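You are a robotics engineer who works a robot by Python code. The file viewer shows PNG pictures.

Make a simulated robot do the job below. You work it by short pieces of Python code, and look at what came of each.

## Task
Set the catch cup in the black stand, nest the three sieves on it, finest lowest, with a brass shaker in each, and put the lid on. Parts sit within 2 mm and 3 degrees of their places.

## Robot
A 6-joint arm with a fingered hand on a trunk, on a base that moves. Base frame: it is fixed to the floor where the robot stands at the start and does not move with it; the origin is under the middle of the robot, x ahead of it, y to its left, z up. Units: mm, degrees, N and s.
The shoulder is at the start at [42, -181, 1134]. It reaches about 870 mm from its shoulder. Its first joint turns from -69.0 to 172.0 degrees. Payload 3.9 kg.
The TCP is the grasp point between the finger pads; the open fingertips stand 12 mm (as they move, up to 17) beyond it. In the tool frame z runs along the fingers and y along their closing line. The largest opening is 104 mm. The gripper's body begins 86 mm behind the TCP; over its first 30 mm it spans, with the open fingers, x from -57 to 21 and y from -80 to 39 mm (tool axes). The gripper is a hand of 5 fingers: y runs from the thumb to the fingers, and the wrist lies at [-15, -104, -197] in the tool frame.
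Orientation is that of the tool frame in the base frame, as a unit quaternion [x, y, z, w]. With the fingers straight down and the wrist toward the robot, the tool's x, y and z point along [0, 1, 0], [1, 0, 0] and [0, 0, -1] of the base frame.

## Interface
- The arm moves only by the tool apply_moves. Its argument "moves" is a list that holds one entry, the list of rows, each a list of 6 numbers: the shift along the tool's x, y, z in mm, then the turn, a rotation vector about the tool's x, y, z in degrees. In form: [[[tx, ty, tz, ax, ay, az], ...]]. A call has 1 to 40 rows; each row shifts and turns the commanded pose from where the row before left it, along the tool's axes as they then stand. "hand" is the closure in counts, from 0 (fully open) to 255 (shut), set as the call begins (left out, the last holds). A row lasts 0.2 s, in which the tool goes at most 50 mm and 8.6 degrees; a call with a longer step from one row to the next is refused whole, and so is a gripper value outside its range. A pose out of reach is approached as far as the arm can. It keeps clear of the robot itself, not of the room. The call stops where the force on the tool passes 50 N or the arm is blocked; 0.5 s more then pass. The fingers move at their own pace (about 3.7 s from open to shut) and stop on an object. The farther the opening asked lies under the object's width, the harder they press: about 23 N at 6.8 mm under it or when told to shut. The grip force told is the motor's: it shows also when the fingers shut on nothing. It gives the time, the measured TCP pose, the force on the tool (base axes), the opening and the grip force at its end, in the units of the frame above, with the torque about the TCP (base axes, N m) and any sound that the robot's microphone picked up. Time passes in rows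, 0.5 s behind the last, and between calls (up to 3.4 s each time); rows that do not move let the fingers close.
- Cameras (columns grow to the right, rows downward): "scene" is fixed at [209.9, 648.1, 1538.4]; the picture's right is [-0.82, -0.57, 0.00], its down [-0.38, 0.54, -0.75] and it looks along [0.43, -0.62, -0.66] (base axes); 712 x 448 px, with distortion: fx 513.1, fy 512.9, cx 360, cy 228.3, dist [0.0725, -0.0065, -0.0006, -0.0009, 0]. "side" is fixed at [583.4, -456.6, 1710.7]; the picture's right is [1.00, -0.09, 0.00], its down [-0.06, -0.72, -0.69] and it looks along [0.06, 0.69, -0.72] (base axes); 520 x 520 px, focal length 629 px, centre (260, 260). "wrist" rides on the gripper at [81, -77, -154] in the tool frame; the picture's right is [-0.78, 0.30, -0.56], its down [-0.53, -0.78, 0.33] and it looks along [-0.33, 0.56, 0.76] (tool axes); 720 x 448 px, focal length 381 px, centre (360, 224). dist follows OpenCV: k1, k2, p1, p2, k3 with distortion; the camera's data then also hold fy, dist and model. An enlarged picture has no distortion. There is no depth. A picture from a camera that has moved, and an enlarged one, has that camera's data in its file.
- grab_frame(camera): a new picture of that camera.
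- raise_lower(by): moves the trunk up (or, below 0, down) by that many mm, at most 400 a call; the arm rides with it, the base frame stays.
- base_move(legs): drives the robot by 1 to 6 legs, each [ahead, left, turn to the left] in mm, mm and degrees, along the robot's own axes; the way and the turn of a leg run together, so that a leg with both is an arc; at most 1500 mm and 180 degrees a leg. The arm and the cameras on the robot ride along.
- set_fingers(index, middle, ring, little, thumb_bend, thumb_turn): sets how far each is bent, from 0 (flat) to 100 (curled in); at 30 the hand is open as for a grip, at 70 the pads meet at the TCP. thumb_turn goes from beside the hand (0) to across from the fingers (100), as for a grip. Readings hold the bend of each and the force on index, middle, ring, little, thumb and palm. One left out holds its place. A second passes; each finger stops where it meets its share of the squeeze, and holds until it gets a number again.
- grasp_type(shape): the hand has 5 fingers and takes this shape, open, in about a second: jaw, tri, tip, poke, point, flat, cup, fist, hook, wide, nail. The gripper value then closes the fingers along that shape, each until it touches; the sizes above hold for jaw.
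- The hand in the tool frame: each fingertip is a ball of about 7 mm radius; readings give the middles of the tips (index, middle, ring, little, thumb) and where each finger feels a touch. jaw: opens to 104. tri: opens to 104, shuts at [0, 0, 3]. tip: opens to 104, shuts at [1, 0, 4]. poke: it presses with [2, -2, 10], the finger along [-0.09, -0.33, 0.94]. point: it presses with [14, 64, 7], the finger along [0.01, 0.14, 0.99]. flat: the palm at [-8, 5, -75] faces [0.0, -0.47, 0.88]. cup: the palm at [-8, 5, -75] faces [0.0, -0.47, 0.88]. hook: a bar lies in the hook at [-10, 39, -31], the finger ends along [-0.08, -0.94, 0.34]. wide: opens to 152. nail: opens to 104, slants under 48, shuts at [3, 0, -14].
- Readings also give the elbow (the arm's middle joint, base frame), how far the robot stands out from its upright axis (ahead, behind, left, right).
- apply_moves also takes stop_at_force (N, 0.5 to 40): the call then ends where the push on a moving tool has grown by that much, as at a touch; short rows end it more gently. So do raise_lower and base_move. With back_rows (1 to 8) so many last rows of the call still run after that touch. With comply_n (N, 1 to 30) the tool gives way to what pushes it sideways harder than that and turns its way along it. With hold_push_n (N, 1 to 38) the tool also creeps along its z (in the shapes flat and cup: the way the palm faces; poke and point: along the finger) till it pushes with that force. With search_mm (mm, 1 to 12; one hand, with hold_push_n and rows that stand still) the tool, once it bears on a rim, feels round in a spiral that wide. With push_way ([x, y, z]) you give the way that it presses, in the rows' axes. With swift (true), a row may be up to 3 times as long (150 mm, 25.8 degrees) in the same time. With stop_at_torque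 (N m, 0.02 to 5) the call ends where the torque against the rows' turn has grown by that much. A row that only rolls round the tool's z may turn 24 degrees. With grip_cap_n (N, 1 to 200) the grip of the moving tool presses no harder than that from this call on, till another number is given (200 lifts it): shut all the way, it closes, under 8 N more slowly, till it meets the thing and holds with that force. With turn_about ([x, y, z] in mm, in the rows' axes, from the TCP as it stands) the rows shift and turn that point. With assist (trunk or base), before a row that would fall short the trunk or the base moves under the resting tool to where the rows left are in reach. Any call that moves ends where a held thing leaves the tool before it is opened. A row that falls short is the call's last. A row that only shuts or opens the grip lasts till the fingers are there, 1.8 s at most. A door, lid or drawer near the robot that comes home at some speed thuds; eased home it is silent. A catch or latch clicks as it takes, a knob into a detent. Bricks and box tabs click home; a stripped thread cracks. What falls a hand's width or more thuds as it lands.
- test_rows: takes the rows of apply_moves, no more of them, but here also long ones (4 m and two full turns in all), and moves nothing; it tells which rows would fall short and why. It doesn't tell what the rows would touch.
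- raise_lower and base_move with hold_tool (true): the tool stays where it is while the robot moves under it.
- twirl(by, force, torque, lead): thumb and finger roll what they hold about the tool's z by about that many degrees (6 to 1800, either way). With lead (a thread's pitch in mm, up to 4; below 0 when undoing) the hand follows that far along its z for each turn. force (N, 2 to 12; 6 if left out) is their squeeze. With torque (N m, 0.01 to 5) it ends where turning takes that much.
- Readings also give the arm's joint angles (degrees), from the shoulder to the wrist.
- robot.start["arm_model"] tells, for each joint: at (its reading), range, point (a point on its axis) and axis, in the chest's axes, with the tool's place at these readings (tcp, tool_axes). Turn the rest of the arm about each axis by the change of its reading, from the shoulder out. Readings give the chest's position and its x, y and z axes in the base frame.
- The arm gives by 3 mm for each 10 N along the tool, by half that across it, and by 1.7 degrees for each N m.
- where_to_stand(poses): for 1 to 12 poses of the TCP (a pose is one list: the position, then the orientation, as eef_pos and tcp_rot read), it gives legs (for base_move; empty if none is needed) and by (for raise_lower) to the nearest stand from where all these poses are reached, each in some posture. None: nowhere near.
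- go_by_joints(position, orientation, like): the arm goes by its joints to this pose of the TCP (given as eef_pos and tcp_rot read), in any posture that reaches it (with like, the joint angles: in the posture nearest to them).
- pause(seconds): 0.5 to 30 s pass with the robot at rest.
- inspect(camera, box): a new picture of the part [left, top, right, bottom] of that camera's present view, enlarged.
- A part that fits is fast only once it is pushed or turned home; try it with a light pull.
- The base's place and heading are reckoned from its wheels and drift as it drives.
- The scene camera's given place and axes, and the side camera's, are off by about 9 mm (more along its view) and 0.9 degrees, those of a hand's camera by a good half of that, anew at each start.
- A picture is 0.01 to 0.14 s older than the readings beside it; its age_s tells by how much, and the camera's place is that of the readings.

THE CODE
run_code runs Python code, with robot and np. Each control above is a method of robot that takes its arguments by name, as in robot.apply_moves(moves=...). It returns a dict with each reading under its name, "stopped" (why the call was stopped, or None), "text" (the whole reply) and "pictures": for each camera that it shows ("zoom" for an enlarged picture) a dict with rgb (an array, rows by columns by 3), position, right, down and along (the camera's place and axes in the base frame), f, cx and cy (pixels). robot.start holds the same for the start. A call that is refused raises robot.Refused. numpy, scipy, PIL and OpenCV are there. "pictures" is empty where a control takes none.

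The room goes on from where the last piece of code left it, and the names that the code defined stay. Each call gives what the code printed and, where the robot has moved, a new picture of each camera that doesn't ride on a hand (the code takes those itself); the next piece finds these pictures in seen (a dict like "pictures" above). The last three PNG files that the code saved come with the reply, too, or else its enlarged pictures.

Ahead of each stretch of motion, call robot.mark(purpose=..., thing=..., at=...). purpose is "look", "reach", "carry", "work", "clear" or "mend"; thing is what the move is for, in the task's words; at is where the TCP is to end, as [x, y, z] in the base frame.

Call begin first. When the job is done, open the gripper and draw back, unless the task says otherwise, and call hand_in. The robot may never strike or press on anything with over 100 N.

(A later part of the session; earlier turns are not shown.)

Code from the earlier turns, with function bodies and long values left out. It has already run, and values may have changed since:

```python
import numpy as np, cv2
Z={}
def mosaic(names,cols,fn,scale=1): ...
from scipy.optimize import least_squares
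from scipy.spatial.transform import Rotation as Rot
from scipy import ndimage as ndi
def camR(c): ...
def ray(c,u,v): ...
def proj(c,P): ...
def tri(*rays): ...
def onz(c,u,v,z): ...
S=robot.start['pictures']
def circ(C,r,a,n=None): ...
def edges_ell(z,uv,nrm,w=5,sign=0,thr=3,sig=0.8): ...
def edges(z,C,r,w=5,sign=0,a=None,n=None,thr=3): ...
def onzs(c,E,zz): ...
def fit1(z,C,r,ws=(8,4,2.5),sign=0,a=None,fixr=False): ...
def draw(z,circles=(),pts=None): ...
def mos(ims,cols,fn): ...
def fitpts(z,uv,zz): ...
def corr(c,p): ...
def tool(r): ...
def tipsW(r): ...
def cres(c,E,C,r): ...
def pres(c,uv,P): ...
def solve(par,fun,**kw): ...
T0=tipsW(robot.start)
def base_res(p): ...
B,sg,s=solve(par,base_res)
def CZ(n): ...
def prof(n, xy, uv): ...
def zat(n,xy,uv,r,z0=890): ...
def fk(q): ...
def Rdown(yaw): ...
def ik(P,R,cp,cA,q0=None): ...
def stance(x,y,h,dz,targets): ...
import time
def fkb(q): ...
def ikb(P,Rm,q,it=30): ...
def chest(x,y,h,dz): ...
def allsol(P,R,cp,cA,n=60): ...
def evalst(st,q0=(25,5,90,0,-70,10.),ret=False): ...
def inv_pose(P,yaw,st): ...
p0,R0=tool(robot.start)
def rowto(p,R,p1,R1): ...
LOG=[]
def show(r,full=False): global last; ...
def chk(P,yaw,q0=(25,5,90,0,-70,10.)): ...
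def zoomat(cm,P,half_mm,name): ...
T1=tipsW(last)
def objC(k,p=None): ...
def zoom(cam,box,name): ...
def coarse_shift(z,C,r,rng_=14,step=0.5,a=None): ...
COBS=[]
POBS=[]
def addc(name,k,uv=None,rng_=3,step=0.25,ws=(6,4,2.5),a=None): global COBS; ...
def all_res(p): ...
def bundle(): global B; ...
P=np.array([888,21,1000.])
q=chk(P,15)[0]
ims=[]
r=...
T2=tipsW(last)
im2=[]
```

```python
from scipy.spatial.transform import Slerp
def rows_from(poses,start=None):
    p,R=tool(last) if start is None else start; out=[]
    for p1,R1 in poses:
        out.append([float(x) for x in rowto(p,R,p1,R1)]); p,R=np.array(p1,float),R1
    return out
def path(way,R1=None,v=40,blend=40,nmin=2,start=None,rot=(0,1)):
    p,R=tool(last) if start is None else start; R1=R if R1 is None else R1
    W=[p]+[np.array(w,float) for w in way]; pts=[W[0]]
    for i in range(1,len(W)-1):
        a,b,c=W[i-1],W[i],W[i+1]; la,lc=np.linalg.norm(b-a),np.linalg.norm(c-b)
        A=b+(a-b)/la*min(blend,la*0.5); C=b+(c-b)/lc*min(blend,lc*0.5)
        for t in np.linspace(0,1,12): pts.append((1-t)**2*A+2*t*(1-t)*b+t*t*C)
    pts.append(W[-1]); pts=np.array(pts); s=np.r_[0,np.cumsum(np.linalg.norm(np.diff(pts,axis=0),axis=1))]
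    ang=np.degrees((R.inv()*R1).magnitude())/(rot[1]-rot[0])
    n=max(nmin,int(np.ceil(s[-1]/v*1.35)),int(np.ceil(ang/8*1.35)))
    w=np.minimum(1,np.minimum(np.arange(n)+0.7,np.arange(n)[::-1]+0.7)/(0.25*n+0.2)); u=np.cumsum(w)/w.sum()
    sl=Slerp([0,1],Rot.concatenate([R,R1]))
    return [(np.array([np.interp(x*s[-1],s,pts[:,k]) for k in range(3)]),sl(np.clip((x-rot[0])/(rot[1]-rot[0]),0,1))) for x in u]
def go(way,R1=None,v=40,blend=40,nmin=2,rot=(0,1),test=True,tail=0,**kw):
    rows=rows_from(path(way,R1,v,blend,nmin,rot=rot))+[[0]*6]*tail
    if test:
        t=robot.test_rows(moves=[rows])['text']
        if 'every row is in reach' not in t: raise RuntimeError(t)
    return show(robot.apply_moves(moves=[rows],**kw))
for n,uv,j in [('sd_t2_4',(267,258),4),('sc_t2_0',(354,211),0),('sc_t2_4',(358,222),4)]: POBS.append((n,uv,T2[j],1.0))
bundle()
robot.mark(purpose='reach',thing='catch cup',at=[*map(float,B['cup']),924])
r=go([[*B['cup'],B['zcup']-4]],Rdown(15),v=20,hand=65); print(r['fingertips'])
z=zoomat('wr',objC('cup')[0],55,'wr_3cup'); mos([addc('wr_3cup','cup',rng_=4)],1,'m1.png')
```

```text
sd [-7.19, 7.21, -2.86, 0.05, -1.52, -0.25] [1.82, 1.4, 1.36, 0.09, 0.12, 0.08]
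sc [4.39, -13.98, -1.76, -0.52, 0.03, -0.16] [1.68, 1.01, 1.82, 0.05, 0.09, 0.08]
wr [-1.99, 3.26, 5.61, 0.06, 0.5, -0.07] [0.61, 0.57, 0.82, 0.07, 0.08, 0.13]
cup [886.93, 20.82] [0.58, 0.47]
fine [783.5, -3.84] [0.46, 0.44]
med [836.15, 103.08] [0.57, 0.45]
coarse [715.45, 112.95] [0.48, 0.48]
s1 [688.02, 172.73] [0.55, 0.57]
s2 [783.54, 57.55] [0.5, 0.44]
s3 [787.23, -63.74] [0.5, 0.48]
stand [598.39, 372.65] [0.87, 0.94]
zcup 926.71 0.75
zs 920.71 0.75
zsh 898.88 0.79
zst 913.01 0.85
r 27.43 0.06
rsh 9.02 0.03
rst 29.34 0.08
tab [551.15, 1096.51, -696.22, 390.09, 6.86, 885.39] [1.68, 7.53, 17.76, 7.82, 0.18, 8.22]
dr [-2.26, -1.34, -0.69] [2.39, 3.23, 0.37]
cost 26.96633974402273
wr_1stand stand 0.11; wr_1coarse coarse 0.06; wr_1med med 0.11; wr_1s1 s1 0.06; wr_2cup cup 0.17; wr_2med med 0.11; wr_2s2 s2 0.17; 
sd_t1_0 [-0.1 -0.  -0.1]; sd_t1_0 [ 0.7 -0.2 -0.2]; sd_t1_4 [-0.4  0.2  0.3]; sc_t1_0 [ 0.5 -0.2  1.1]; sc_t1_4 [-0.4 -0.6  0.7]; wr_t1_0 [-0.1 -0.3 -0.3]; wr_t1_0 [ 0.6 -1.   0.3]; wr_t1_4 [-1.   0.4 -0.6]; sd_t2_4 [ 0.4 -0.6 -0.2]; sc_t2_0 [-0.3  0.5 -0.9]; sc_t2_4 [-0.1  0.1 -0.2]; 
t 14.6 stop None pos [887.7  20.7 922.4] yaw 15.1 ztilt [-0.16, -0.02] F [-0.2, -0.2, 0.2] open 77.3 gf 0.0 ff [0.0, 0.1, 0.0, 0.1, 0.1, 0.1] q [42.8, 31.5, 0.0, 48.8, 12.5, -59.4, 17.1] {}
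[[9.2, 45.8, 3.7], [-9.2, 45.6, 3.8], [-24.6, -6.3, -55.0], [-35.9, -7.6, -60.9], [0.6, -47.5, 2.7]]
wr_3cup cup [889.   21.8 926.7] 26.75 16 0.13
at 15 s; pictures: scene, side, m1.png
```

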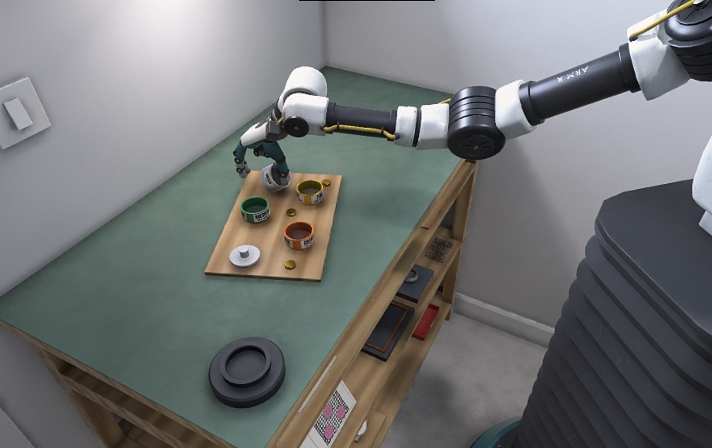

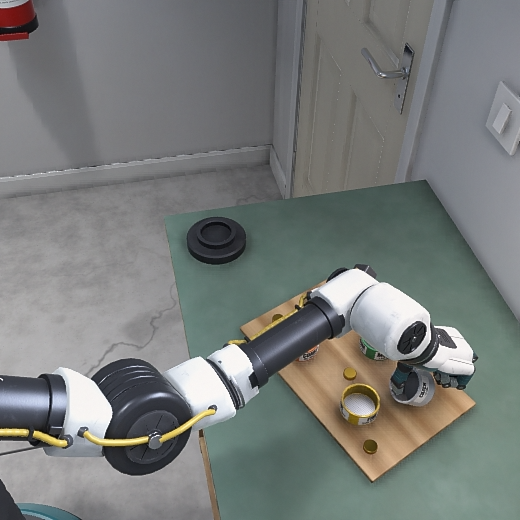

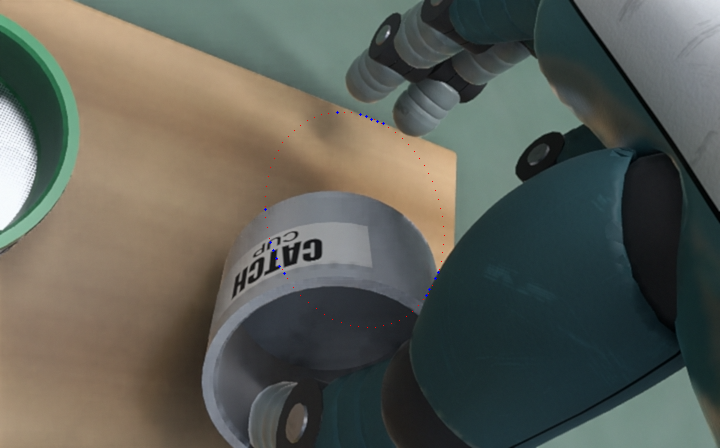

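```python
COBS=[o for o in COBS if o[0]!='wr_3cup']
print(last['text'])
zoomat('sc',[865,15,920],60,'sc_m');zoomat('sd',[865,15,920],65,'sd_m');zoomat('wr',[855,12,918],55,'wr_m')
mosaic(['sc_m'],1,'m1.png');mosaic(['sd_m'],1,'m2.png');mosaic(['wr_m'],1,'m3.png')
```

```text
time_s: 14.6
eef_pos: [887.7, 20.7, 922.4]
tcp_rot: [0.608, 0.794, -0.001, -0.001]
contact_force: [-0.2, -0.2, 0.2]
wrist_torque: [0.0, 0.01, -0.02]
opening: 77.3
gripper_force: 0.0
shape: tri
bend: [40.0, 40.0, 95.0, 96.0, 40.0, 99.0]
finger forces: [0.0, 0.1, 0.0, 0.1, 0.1, 0.1]
fingertips: [[9.2, 45.8, 3.7], [-9.2, 45.6, 3.8], [-24.6, -6.3, -55.0], [-35.9, -7.6, -60.9], [0.6, -47.5, 2.7]]
joint angles: [42.8, 31.5, 0.0, 48.8, 12.5, -59.4, 17.1]
elbow: [486.9, -111.1, 1113.8]
joints allow a turn about the tool's z of: [40.0, -30.0]
trunk travel left (down, up): [-404.0, 54.0]
robot x, y, heading: [74.9, -57.2, 50.4]
stands out: [638.0, 301.0, 288.0, 643.0]
chest position: [58.5, -75.7, 1301.1]
chest axes: [[0.6406, 0.7678, -0.0101], [-0.7678, 0.6407, 0.0037], [0.0094, 0.0054, 0.9999]]
at 15 s; pictures: m1.png, m2.png, m3.png
```

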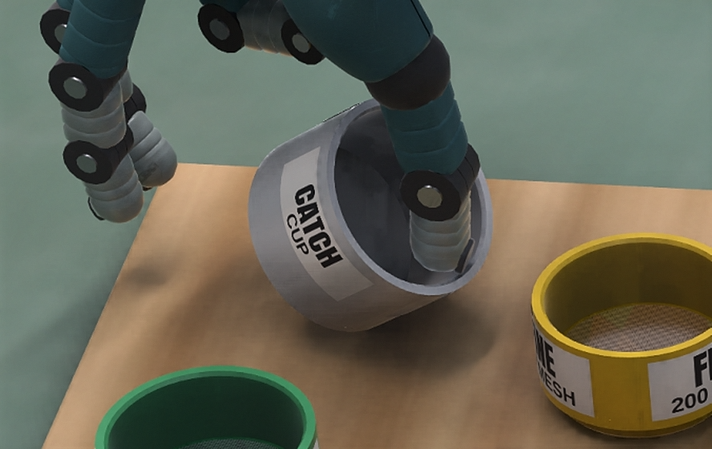

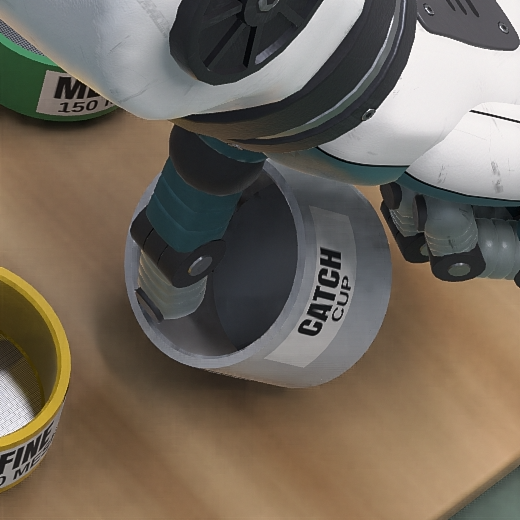

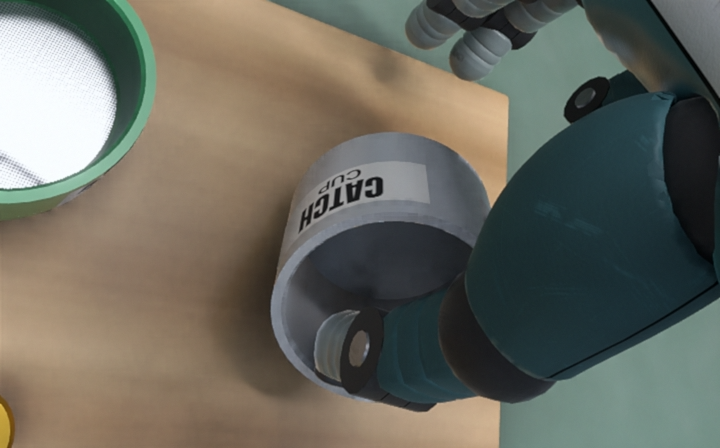

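```python
def cres3(c,E,C,n,r):
    N=Rot.from_rotvec([n[0],n[1],0]).apply([0,0,1.])
    d=np.stack([(E[:,0]-c['cx'])/c['f'],(E[:,1]-c['cy'])/c['f'],np.ones(len(E))],1)@camR(c); o=np.array(c['position'])
    P=o+d*(((np.array(C)-o)@N)/(d@N))[:,None]; return np.linalg.norm(P-C,axis=1)-r
EE={'sc_m':[(323,175),(345,118),(350,253),(425,296),(478,270),(492,225)],'sd_m':[(124,250),(135,310),(210,370),(270,340),(310,240),(297,185)],'wr_m':[(272,298),(300,245),(400,208),(460,222),(290,360),(330,391)]}
s=least_squares(lambda p:np.concatenate([cres3(CZ(n),np.array(E,float),p[:3],p[3:],27.45) for n,E in EE.items()]),[850,10,935,0.2,-0.8])
C=s.x[:3]; N=Rot.from_rotvec([*s.x[3:],0]).apply([0,0,1.]); print(C,np.round(N*100),'tilt',np.degrees(np.arccos(N[2])),s.fun.std())
h=N.copy();h[2]=0;h/=np.linalg.norm(h); dn=h*N[2]-np.array([0,0,1])*np.hypot(N[0],N[1]); Hh=C-36*N+27.45*dn
print('hinge',Hh,'dir',np.degrees(np.arctan2(-h[1],-h[0])),'upright centre',Hh-27.45*h,'thumb',tipsW(last)[4])
t=tipsW(last)[4]-C; print('thumb in cup',t@N,t@dn,t@np.cross(N,dn))
print(np.array(rows_from(path([[886.9,20.8,922.7]],Rdown(15),20,start=tool(LOG[-2])),start=tool(LOG[-2]))))
```

```text
[849.8   9.  932.9] [-78. -11.  62.] tilt 51.583825424436604 0.5926480436780615
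hinge [860.8  10.5 889.1] dir 8.033889228186508 upright centre [888.   14.3 889.1] thumb [841.7   8.9 919.8]
thumb in cup -1.860643173522029 15.258018844930191 -1.0700590516777924
[[-0.  -0.1  6.6  0.   0.   0. ]
 [-0.1 -0.1 16.1  0.   0.   0. ]
 [-0.1 -0.1 16.1  0.   0.   0. ]
 [-0.1 -0.1 16.1  0.   0.   0. ]
 [-0.1 -0.1 16.1  0.   0.   0. ]
 [-0.  -0.1  6.6  0.   0.   0. ]]
at 15 s; pictures: none, as the robot has not moved
```

```python
p,R=tool(last); th0=np.arccos(N[2]); up=np.array([0,0,1.])
def thp(th): return 34.1*(h*np.sin(th)+up*np.cos(th))-12.2*(h*np.cos(th)-up*np.sin(th))
poses=[(p+thp(t)-thp(th0),R) for t in np.linspace(th0,-0.03,14)[1:]]
e=poses[-1][0]; poses+=[(e+up*d,R) for d in (3,7,12,17,22,25)]
rows=rows_from(poses); t=robot.test_rows(moves=[rows])['text']; print(t)
if 'every row is in reach' in t:
    robot.mark(purpose='mend',thing='catch cup',at=poses[-1][0].tolist())
    show(robot.apply_moves(moves=[rows],stop_at_force=5))
    zoomat('sc',[885,15,920],60,'sc_4cup');zoomat('sd',[885,15,920],60,'sd_4cup');zoomat('wr',[885,15,920],55,'wr_4cup')
    mosaic(['sc_4cup','sd_4cup','wr_4cup'],2,'m1.png')
```

```text
every row is in reach
fingertips at the last pose, as now bent (base frame): [[962.0, 46.0, 946.0], [966.0, 28.0, 946.0], [919.0, -1.0, 1005.0], [921.0, -12.0, 1011.0], [874.0, 13.0, 947.0]]
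t 19.6 stop None pos [919.5  24.8 950.3] yaw 15.1 ztilt [0.0, 0.0] F [-0.4, 0.5, 0.0] open 77.2 gf 0.0 ff [0.1, 0.0, 0.1, 0.0, 0.1, 0.0] q [58.2, 30.7, 0.0, 28.3, 9.6, -53.1, 10.3] {}
at 20 s; pictures: scene, side, m1.png
```

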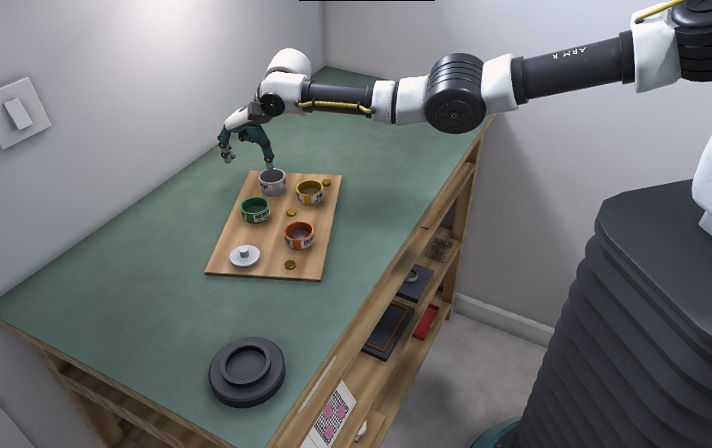

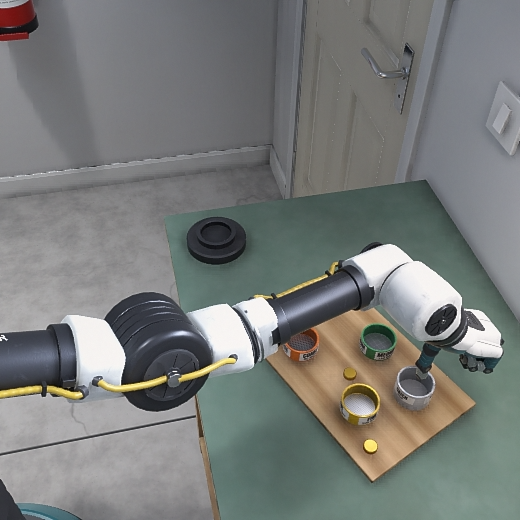

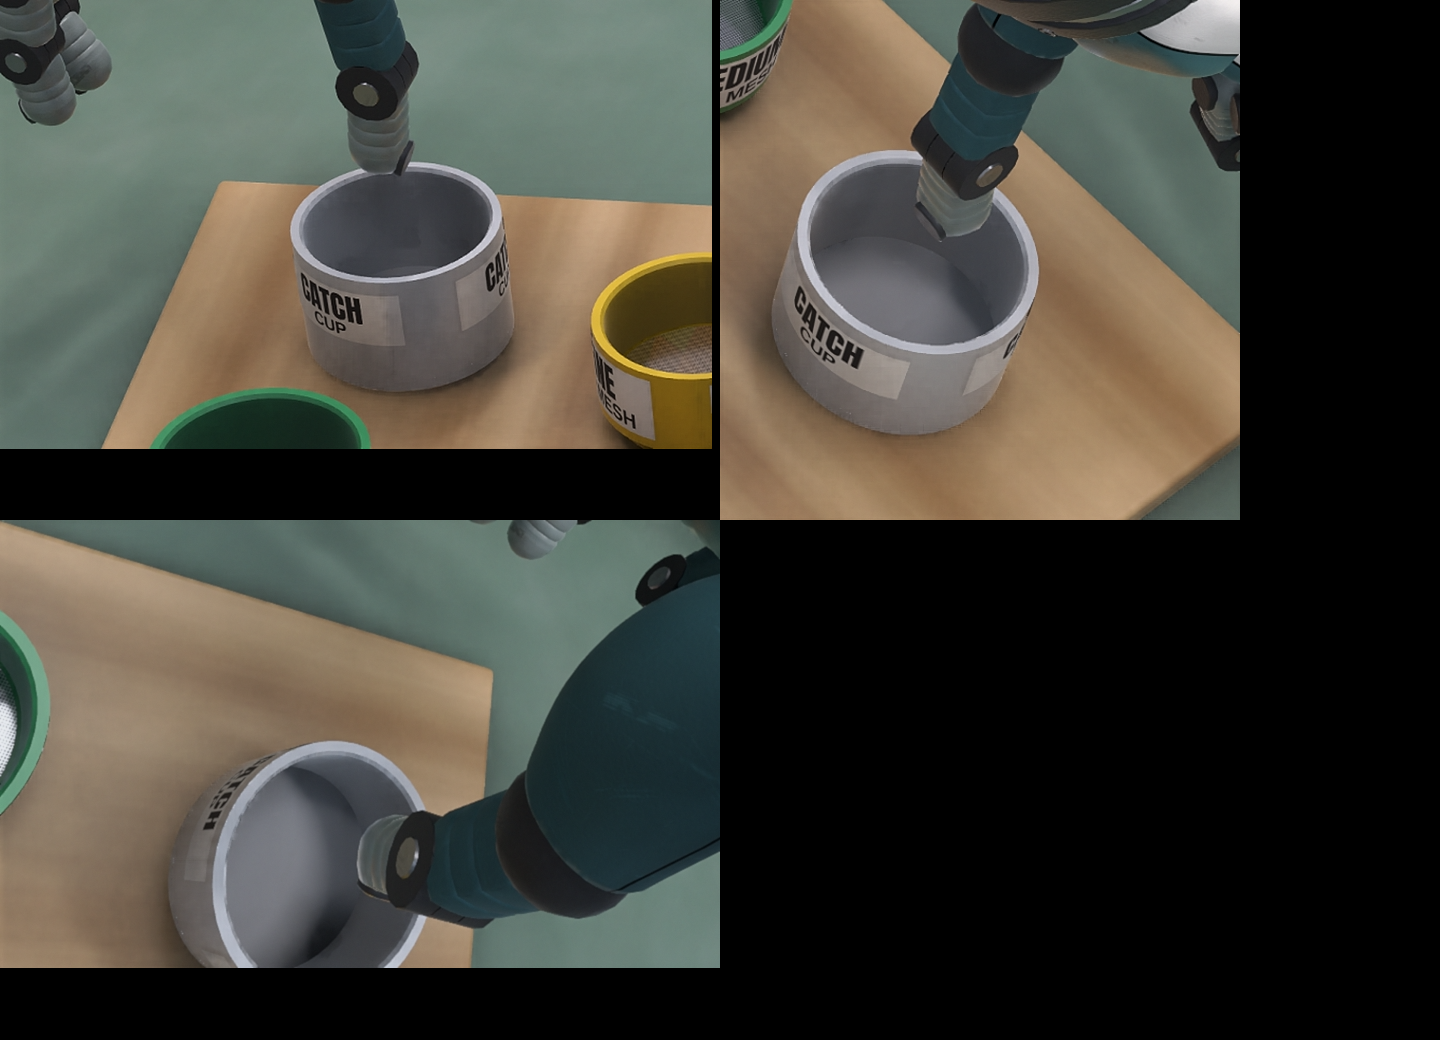

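```python
def locate(names,C0,r,rng_=4,step=0.25,ws=(6,4,2.5),fn=None):
    out=[];ims=[]
    for n in names:
        z=CZ(n); C=coarse_shift(z,np.array(C0,float),r,rng_,step); C,rr,E,k,sdv=fit1(z,C,r,ws=ws); print(n,np.round(C,2).tolist(),round(rr,2),k,round(sdv,2)); out.append(C); ims.append(draw(z,[(C,rr)],E))
    if fn: mos(ims,2 if len(ims)>1 else 1,fn)
    return np.array(out)
C0=onz(CZ('sc_4cup'),397,221,B['zcup'])
Cc=locate(['sc_4cup','sd_4cup','wr_4cup'],C0,B['r'])
for y in (30,40,45): print(y,chk([*Cc.mean(0)[:2],922],y))
print(last['chest position'],last['chest axes'])
```

```text
sc_4cup [869.3, 14.98, 926.71] 27.43 84 0.04
sd_4cup [869.27, 15.06, 926.71] 27.43 80 0.04
wr_4cup [869.61, 15.19, 926.71] 27.33 55 0.04
30 (array([ 37.5,  35.6,  55.9,  27.4, -60.7,   1. ]), np.float64(0.0), np.float64(0.23), array([ 486.8, -141. , 1104.4]))
40 (array([ 39.7,  37.2,  52.6,  36.1, -61. , -13.2]), np.float64(0.0), np.float64(0.2), array([ 494.9, -142.5, 1115.7]))
45 (array([ 41.5,  37.7,  49.9,  40. , -61.7, -20.7]), np.float64(0.0), np.float64(0.18), array([ 499.8, -140.6, 1123.4]))
[58.7, -75.5, 1301.0] [[0.6406, 0.7678, -0.0104], [-0.7678, 0.6407, 0.0038], [0.0095, 0.0056, 0.9999]]
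at 20 s; pictures: none, as the robot has not moved
```

```python
cup=Cc.mean(0)
robot.mark(purpose='mend',thing='catch cup',at=[cup[0],cup[1],920])
go([[895,20,957],[cup[0],cup[1],955],[cup[0],cup[1],945]],Rdown(40),v=10,blend=15,hand=50)
print(last['fingertips'])
zoomat('wr',cup,55,'wr_5cup'); locate(['wr_5cup'],cup,B['r'],fn='m1.png')
```

```text
t 22.3 stop None pos [871.5  15.6 946.9] yaw 39.8 ztilt [-0.36, 0.04] F [0.1, 0.8, 0.5] open 83.1 gf 0.0 ff [0.0, 0.0, 0.1, 0.1, 0.0, 0.0] q [39.5, 38.3, 0.0, 57.4, 35.9, -65.2, -10.3] {}
[[8.6, 48.5, 4.3], [-8.4, 48.3, 3.4], [-24.6, -6.3, -55.0], [-35.9, -7.6, -60.9], [-0.1, -50.1, 2.4]]
wr_5cup [869.37, 14.67, 926.71] 27.15 90 0.05
at 22 s; pictures: scene, side, m1.png
```

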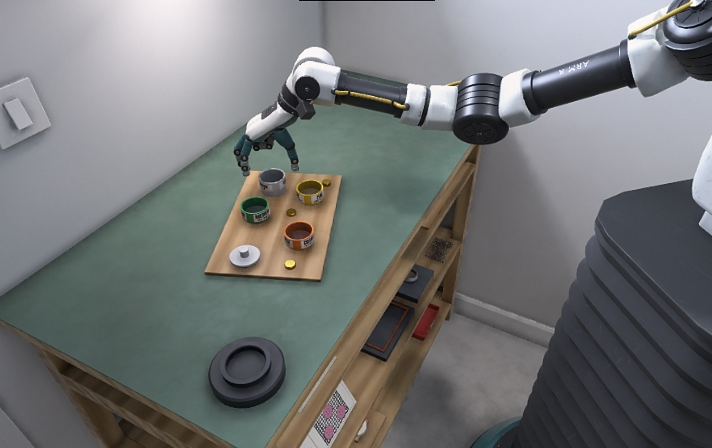

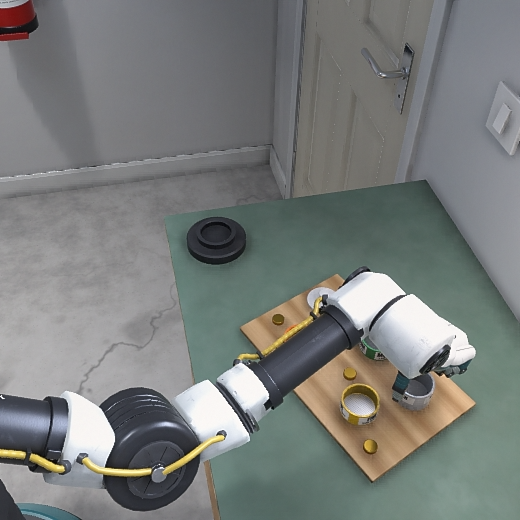

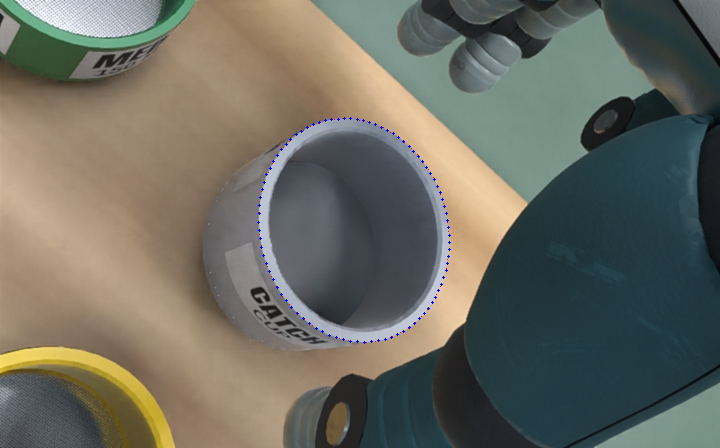

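```python
r=robot.grab_frame(camera='wrist'); print(r.keys(), r['text'])
w=r['pictures']['wrist']
# camera in tool frame, from the start
pw=R0.inv().apply(np.array(S['wrist']['position'])-p0); Rw=R0.inv()*Rot.from_matrix(camR(S['wrist']).T); print(np.round(pw,2).tolist())
def tool_from_cam(w):
    R=Rot.from_matrix(camR(w).T)*Rw.inv(); return np.array(w['position'])-R.apply(pw),R
for c in (Z['wr_5cup'],w,Z['wr_2'],Z['wr_3cup'],Z['wr_m'],Z['wr_4cup']):
    p,R=tool_from_cam(c); print(p,np.round(R.as_quat(),4).tolist())
print(last['tcp_rot'],last['eef_pos'])
print(robot.test_rows(moves=[[[0,0,0,0,0,0]]])['text'], tipsW(last))
```

```text
dict_keys(['stopped', 'text', 'taken', 'pictures']) taken
[82.62, -77.82, -153.77]
[872.3  15.6 944.7] [0.424, 0.9057, -0.0001, -0.0032]
[872.3  15.6 944.7] [0.424, 0.9057, -0.0001, -0.0032]
[ 888.9   20.1 1000.6] [0.6072, 0.7946, 0.0004, -0.0005]
[889.   18.5 922. ] [0.6072, 0.7946, -0.0008, -0.0007]
[889.   18.5 922. ] [0.6072, 0.7946, -0.0008, -0.0007]
[920.9  24.5 949.9] [0.6065, 0.7951, 0.0002, -0.0002]
[0.424, 0.906, -0.001, -0.003] [871.5, 15.6, 946.9]
every row is in reach
fingertips at the last pose, as now bent (base frame): [[901.0, 54.0, 941.0], [912.0, 39.0, 941.0], [880.0, -8.0, 1000.0], [886.0, -17.0, 1006.0], [831.0, -16.0, 942.0]] [[ 903.2   53.3  942.4]
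 [ 913.9   40.1  943.3]
 [ 882.8   -7.4 1001.8]
 [ 889.   -16.9 1007.7]
 [ 833.1  -16.6  944.7]]
at 22 s; pictures: scene, side
```

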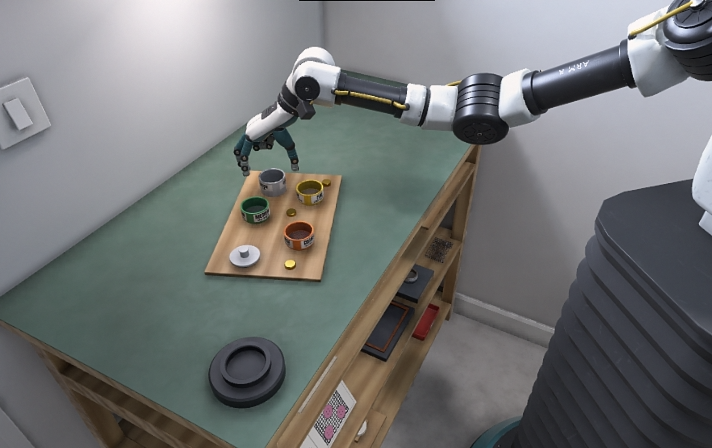

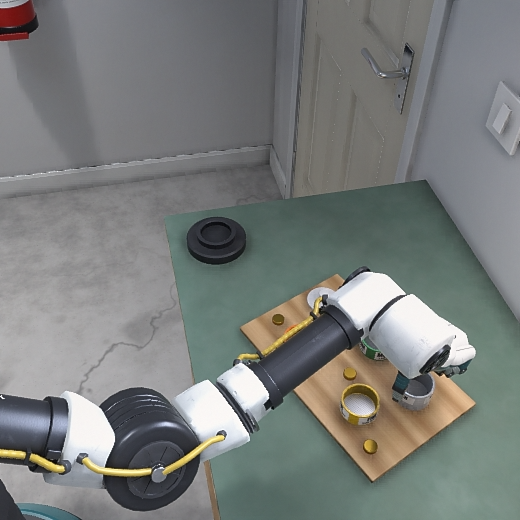

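```python
for n in ['wr_1stand','wr_2cup','wr_3cup','wr_4cup','wr_5cup']:
    p,R=tool(Z[n]['rd']); print(n,np.round(R.inv().apply(np.array(Z[n]['position'])-p),1))
PW=np.array([81.5,-77.3,-154.])
def fixw(z):
    if 'pos_raw' not in z: z['pos_raw']=np.array(z['position'])
    R=Rot.from_matrix(camR(z).T)*Rw.inv(); z['position']=np.array(z['rd']['eef_pos'])+R.apply(PW); z['R']=R
for n in Z:
    if n.startswith('wr') and 'rd' in Z[n]: fixw(Z[n])
_zoomat=zoomat
def zoomat(cm,P,half_mm,name):
    z=_zoomat(cm,P,half_mm,name)
    if cm=='wr': fixw(z)
    return z
B['cup2']=cup[:2]
def objC(k,p=None):
    p=B if p is None else p
    zz,rr={'cup':('zcup','r'),'cup2':('zcup','r'),'stand':('zst','rst')}.get(k,('zsh','rsh') if k[0]=='s' else ('zs','r'))
    return np.array([*p[k],p[zz]]),p[rr]
ims=[]
for n in ['sc_4cup','sd_4cup','wr_4cup','wr_5cup']: ims.append(addc(n,'cup2',rng_=4))
for k,hm in [('med',42),('fine',42),('s2',18)]:
    zoomat('wr',objC(k)[0],hm,'wr_5'+k); ims.append(addc('wr_5'+k,k,rng_=4))
bundle(); mos(ims[3:],2,'m1.png')
```

```text
wr_1stand [  80.9  -75.6 -153.3]
wr_2cup [  80.8  -76.8 -154.2]
wr_3cup [  80.   -77.4 -153.4]
wr_4cup [  81.6  -76.9 -153.4]
wr_5cup [  81.9  -77.4 -151.6]
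sc_4cup cup2 [869.3  15.  926.7] 27.43 84 0.04
sd_4cup cup2 [869.3  15.1 926.7] 27.43 80 0.04
wr_4cup cup2 [869.2  14.3 926.7] 27.43 55 0.04
wr_5cup cup2 [871.2  14.  926.7] 27.53 90 0.05
wr_5med med [838.3 102.4 920.7] 27.52 90 0.03
wr_5fine fine [785.1  -4.8 920.7] 27.61 49 0.03
wr_5s2 s2 [785.2  56.8 898.9] 9.04 90 0.02
sd [-5.11, 7.17, -2.65, 0.03, -1.41, -0.05] [1.77, 1.37, 1.14, 0.08, 0.12, 0.08]
sc [6.72, -14.36, -1.68, -0.51, 0.23, -0.03] [1.64, 0.96, 1.65, 0.05, 0.09, 0.08]
wr [-3.95, 2.04, 6.18, -0.11, 0.24, 0.16] [0.42, 0.43, 0.67, 0.05, 0.07, 0.12]
cup [887.94, 22.19] [0.44, 0.38]
fine [784.63, -2.9] [0.37, 0.36]
med [836.92, 104.21] [0.46, 0.39]
coarse [716.12, 113.6] [0.41, 0.44]
s1 [688.49, 173.27] [0.49, 0.53]
s2 [784.48, 58.49] [0.4, 0.38]
s3 [788.6, -62.78] [0.4, 0.38]
stand [598.09, 372.82] [0.82, 0.88]
zcup 927.0 0.62
zs 920.95 0.61
zsh 899.09 0.64
zst 913.18 0.71
r 27.44 0.05
rsh 9.02 0.03
rst 29.35 0.07
tab [552.36, 1099.03, -701.88, 389.47, 7.11, 883.89] [1.66, 7.55, 17.83, 7.86, 0.18, 8.25]
dr [-0.67, -2.0, -0.6] [2.36, 3.23, 0.37]
cup2 [870.47, 16.22] [0.46, 0.4]
cost 51.62053162213469
wr_1stand stand 0.08; wr_1coarse coarse 0.12; wr_1med med 0.35; wr_1s1 s1 0.10; wr_2cup cup 0.80; wr_2med med 0.44; wr_2s2 s2 0.56; sc_4cup cup2 0.11; sd_4cup cup2 0.14; wr_4cup cup2 0.35; wr_5cup cup2 0.40; wr_5med med 0.73; wr_5fine fine 0.46; wr_5s2 s2 0.61; 
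sd_t1_0 [-0.2 -0.1 -0.2]; sd_t1_0 [ 0.6 -0.3 -0.4]; sd_t1_4 [-0.9  0.2  0.3]; sc_t1_0 [ 0.2 -0.4  0.8]; sc_t1_4 [-0.9 -0.8  0.4]; wr_t1_0 [ 1.  -1.4  0.4]; wr_t1_0 [ 1.5 -2.1  1. ]; wr_t1_4 [0.4 0.1 0.2]; sd_t2_4 [-0.4 -1.3 -1. ]; sc_t2_0 [-1.5 -0.9 -1. ]; sc_t2_4 [-1.2 -0.9 -0.4];
at 22 s; pictures: m1.png
```

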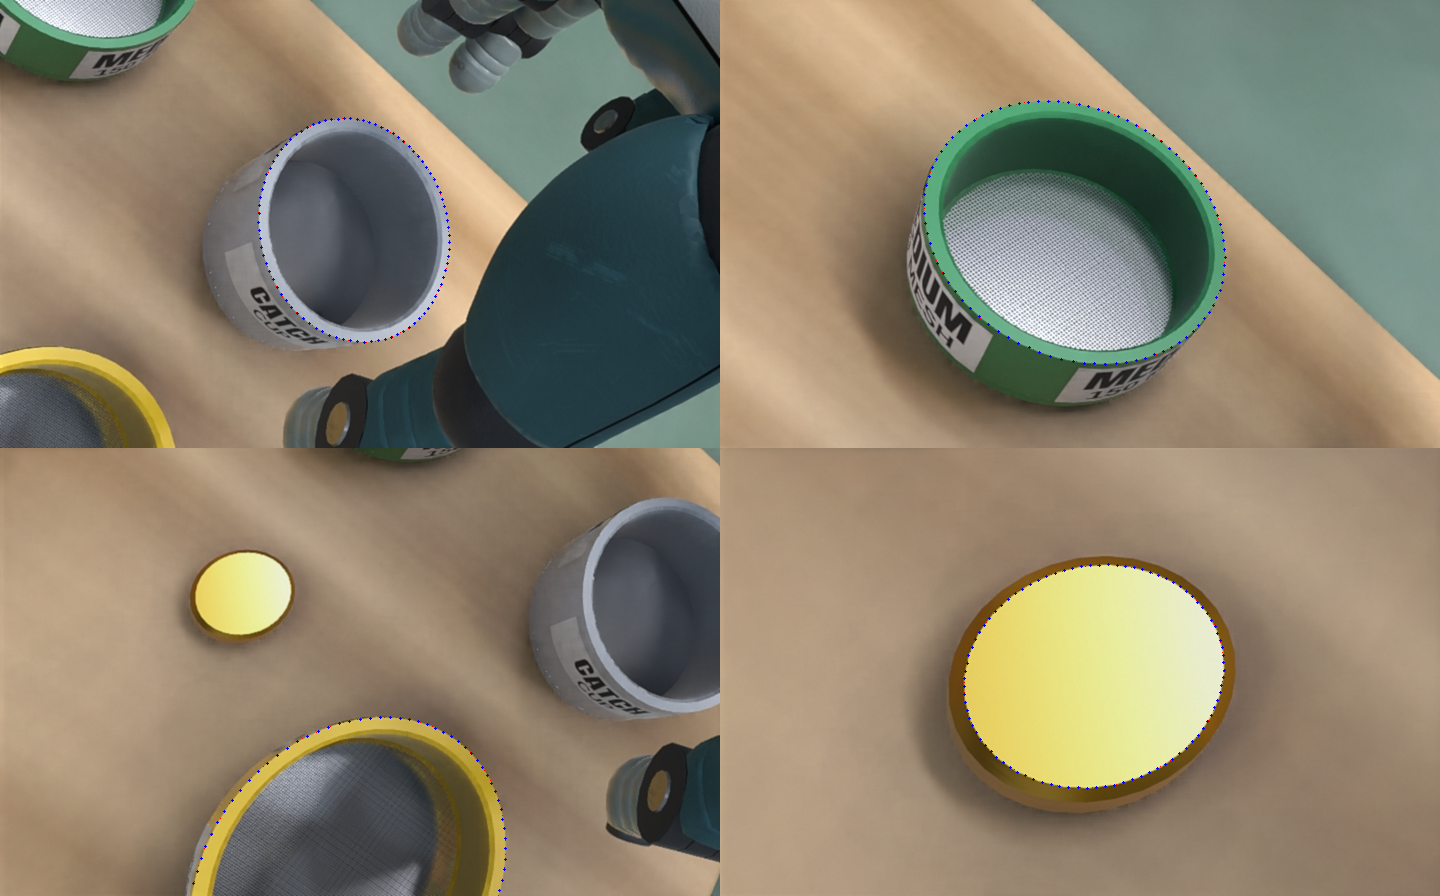

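```python
PW=np.array([81.2,-77.0,-153.6])
def fixw(z):
    if 'pos_raw' not in z: z['pos_raw']=np.array(z['position'])
    R=Rot.from_matrix(camR(z).T)*Rw.inv(); z['position']=0.5*(np.array(z['rd']['eef_pos'])+R.apply(PW))+0.5*z['pos_raw']; z['R']=R; z['tcp']=z['position']-R.apply(PW); z['view']='v%.1f'%z['rd']['time_s']
for n in Z:
    if n.startswith('wr') and 'rd' in Z[n]: fixw(Z[n])
def CZ(n,p=None):
    p=B if p is None else p; c=corr(Z[n],p[n[:2]])
    if c.get('view') in p: c['position']=c['position']+p[c['view']]
    return c
def all_res(p):
    out=base_res(p)[:-3]
    D=Rot.from_euler('z',p['dr'][2],degrees=True); dt=np.array([p['dr'][0],p['dr'][1],0]); out.append(p['dr']/np.array([4,4,0.7]))
    out.append(pres(corr(Z['sc_c3'],p['sc']),(278,187),D.apply(T0[0])+dt)/1.5); out.append(pres(corr(Z['sc_hand'],p['sc']),(381,384),D.apply(T0[4])+dt)/1.5)
    for n,k,E in COBS:
        C,r=objC(k,p); out.append(cres(CZ(n,p),E,C,r)/0.6)
    for n,uv,P,sg_ in POBS:
        v='v%.1f'%Z[n]['rd']['time_s']; out.append(pres(CZ(n,p),uv,P+p.get(v,0)+VT[v])/sg_)
    for k in p:
        if k[0]=='v': out.append(p[k]/0.6)
    return out
VT={}
def prep():
    for n,k,E in COBS:
        if n[:2]=='wr': B.setdefault(Z[n]['view'],np.zeros(3)); VT[Z[n]['view']]=Z[n]['tcp']-np.array(Z[n]['rd']['eef_pos'])
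prep(); bundle()
def cmd_pose():
    # commanded pose, read from the reach test (moves nothing)
    import re,ast
    ft=np.array(last['fingertips'],float); A=[];Bw=[]
    for d in [(0,0,0),(0.3,-40.3,-40.3),(40.6,-20.6,-0.6),(-40.2,-60.5,-20.8),(10.4,-10.1,-70.5),(60.8,-70.8,-50.1)]:
        t=robot.test_rows(moves=[[[*d,0,0,0]]])['text']; Bw+=ast.literal_eval(t.split('(base frame): ')[1].split('\n')[0]); A+=list(ft+d)
    A=np.array(A);Bw=np.array(Bw); R=Rot.align_vectors(Bw-Bw.mean(0),A-A.mean(0))[0]
    return Bw.mean(0)-R.apply(A.mean(0)),R
t=time.time(); CMD=cmd_pose(); print(CMD[0],np.round(np.degrees((CMD[1]*Rdown(40).inv()).as_rotvec()),2).tolist(),time.time()-t)
print('true tcp',Z['wr_5cup']['tcp']+B[Z['wr_5cup']['view']])
```

```text
sd [-7.98, 6.56, -4.25, 0.08, -1.64, -0.24] [1.64, 1.22, 1.44, 0.07, 0.11, 0.09]
sc [3.67, -13.79, -3.57, -0.5, 0.05, -0.22] [1.91, 0.89, 1.86, 0.05, 0.1, 0.08]
wr [-2.37, 2.44, 5.98, 0.01, 0.33, -0.06] [0.48, 0.5, 0.62, 0.08, 0.07, 0.11]
cup [888.75, 20.89] [0.56, 0.51]
fine [784.99, -3.71] [0.51, 0.48]
med [838.06, 103.42] [0.56, 0.5]
coarse [716.88, 113.34] [0.55, 0.54]
s1 [689.44, 173.26] [0.61, 0.61]
s2 [785.13, 57.81] [0.52, 0.49]
s3 [788.71, -63.79] [0.54, 0.51]
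stand [599.79, 373.73] [0.93, 0.93]
zcup 925.86 0.65
zs 919.78 0.65
zsh 897.85 0.68
zst 911.84 0.74
r 27.52 0.05
rsh 9.03 0.03
rst 29.44 0.07
tab [552.53, 1100.53, -699.98, 393.14, 6.83, 882.7] [1.67, 7.37, 17.52, 7.59, 0.19, 8.04]
dr [-2.62, -0.85, -0.63] [2.36, 3.23, 0.37]
cup2 [871.02, 15.08] [0.55, 0.49]
v5.7 [-0.06, 0.1, -0.34] [0.51, 0.52, 0.5]
v12.3 [0.77, -0.1, -0.0] [0.34, 0.34, 0.37]
v19.6 [0.27, 0.2, 0.06] [0.38, 0.38, 0.46]
v22.3 [-0.86, -0.04, 0.21] [0.35, 0.36, 0.39]
cost 34.584240448621806
wr_1stand stand 0.04; wr_1coarse coarse 0.05; wr_1med med 0.10; wr_1s1 s1 0.04; wr_2cup cup 0.06; wr_2med med 0.07; wr_2s2 s2 0.06; sc_4cup cup2 0.04; sd_4cup cup2 0.05; wr_4cup cup2 0.04; wr_5cup cup2 0.06; wr_5med med 0.08; wr_5fine fine 0.10; wr_5s2 s2 0.02; 
sd_t1_0 [-0.8 -0.2 -0.4]; sd_t1_0 [ 0.  -0.4 -0.5]; sd_t1_4 [-0.9 -0.   0. ]; sc_t1_0 [-0.3 -0.8  0.8]; sc_t1_4 [-1.  -0.9  0.6]; wr_t1_0 [ 0.1 -0.6 -0.2]; wr_t1_0 [ 0.8 -1.4  0.4]; wr_t1_4 [-0.7  0.1 -0.4]; sd_t2_4 [-0.8 -0.2 -0.4]; sc_t2_0 [-1.2 -0.5 -1.1]; sc_t2_4 [-0.9 -0.7 -0.2]; 
[869.6  15.5 945.1] [0.28, -0.09, -0.37] 0.6936731338500977
true tcp [870.3  15.8 946.1]
at 22 s; pictures: scene, side
```

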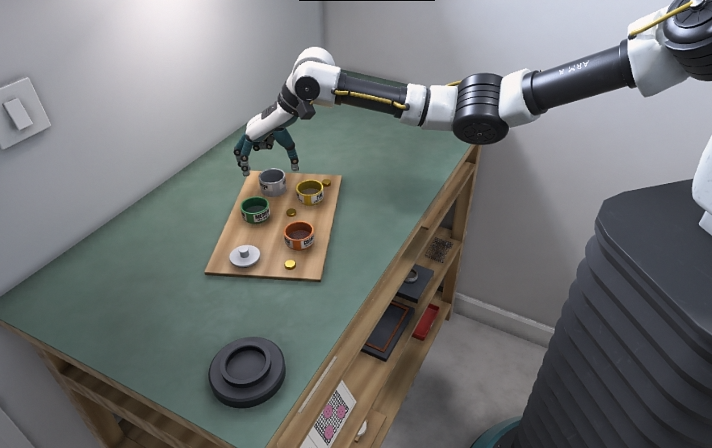

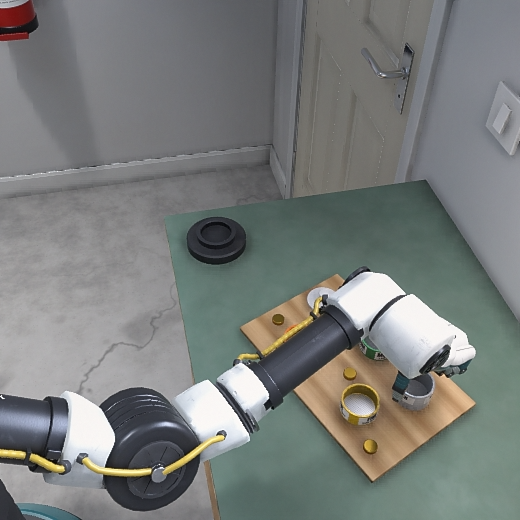

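```python
CMD=(np.array([869.5,15.3,945.1]),Slerp([0,1],Rot.concatenate([CMD[1],Rdown(40)]))(0.4))
def run(poses,tail=0,test=True,**kw):
    global CMD
    rows=rows_from(poses,CMD)+[[0]*6]*tail
    if test and poses:
        t=robot.test_rows(moves=[rows])['text']
        if 'every row is in reach' not in t: raise RuntimeError(t)
    r=show(robot.apply_moves(moves=[rows],**kw))
    extra=r['text'].split('chest axes')[1].split('\n')[1:]
    if extra: print('   >>',extra)
    if poses: CMD=(np.array(poses[-1][0],float),poses[-1][1])
    if r['stopped'] or any(k in kw for k in ('hold_push_n','comply_n','stop_at_force')):
        p,R=cmd_pose(); a=np.degrees((R*CMD[1].inv()).magnitude())
        if np.linalg.norm(p-CMD[0])>0.7 or a>0.8: CMD=(p,R if a>0.8 else CMD[1]); print('   cmd now',p,round(a,2))
    return r
def go(way,R1=None,v=40,blend=40,nmin=2,rot=(0,1),**kw):
    return run(path(way,R1,v,blend,nmin,start=CMD,rot=rot),**kw)
def line(p1,step,start=None,R1=None):
    p,R=CMD if start is None else start; p1=np.array(p1,float); n=max(1,int(np.ceil(np.linalg.norm(p1-p)/step)))
    sl=Slerp([0,1],Rot.concatenate([R,R if R1 is None else R1]))
    return [(p+(p1-p)*(i+1)/n,sl((i+1)/n)) for i in range(n)]
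tg=np.array([*B['cup2'],918.])+Rdown(40).apply([0,0.5,0])
robot.mark(purpose='reach',thing='catch cup',at=tg.tolist())
run(line(tg,5,R1=Rdown(40)),stop_at_force=4)
zoomat('wr',objC('cup2')[0],55,'wr_6cup'); Cx=locate(['wr_6cup'],objC('cup2')[0],B['r'])
if np.linalg.norm(Cx[0,:2]-np.array(last['eef_pos'][:2]))<3.5:
    run([],tail=3,hand=255,grip_cap_n=10); print(last['text'])
zoomat('wr',objC('cup2')[0],55,'wr_7');zoomat('sc',objC('cup2')[0],50,'sc_7');zoomat('sd',objC('cup2')[0],55,'sd_7')
mosaic(['wr_7','sc_7','sd_7'],2,'m1.png')
```

```text
t 23.9 stop None pos [870.7  15.2 917.7] yaw 39.8 ztilt [-0.04, -0.36] F [0.1, 0.8, 0.6] open 83.1 gf 0.1 ff [0.0, 0.0, 0.0, 0.1, 0.1, 0.0] q [39.9, 36.7, 0.0, 52.4, 35.1, -61.1, -12.8] {}
wr_6cup [870.2, 14.73, 925.86] 27.48 71 0.05
t 26.5 stop None pos [870.7  15.2 917.7] yaw 39.8 ztilt [-0.04, -0.36] F [0.0, 0.4, -1.3] open 47.4 gf 10.5 ff [4.5, 5.4, 0.1, 0.0, 9.7, 0.0] q [39.9, 36.7, 0.0, 52.5, 35.1, -61.1, -12.8] {'mean force': [0.14, 0.08, -0.09]}
time_s: 26.5
eef_pos: [870.7, 15.2, 917.7]
tcp_rot: [0.424, 0.906, -0.003, 0.001]
contact_force: [0.0, 0.4, -1.3]
mean force: [0.14, 0.08, -0.09]
wrist_torque: [-0.01, 0.0, 0.0]
opening: 47.4
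gripper_force: 10.5
shape: tri
bend: [53.0, 53.0, 100.0, 100.0, 52.0, 100.0]
finger forces: [4.5, 5.4, 0.1, 0.0, 9.7, 0.0]
fingertips: [[9.1, 28.9, 4.2], [-9.3, 29.4, 3.9], [-24.9, -6.5, -61.7], [-36.4, -7.2, -68.4], [0.4, -33.8, 2.3]]
touch: [[7.9, 24.5, 3.7], [-7.7, 24.8, 3.4], -, -, [-0.8, -28.6, 3.5]]
joint angles: [39.9, 36.7, 0.0, 52.5, 35.1, -61.1, -12.8]
elbow: [491.1, -141.5, 1114.1]
joints allow a turn about the tool's z of: [80.0, -20.0]
trunk travel left (down, up): [-404.0, 54.0]
robot x, y, heading: [74.9, -57.2, 50.4]
stands out: [629.0, 301.0, 288.0, 635.0]
chest position: [58.5, -76.0, 1301.0]
chest axes: [[0.6406, 0.7678, -0.01], [-0.7678, 0.6407, 0.0039], [0.0094, 0.0052, 0.9999]]
at 27 s; pictures: scene, side, m1.png
```

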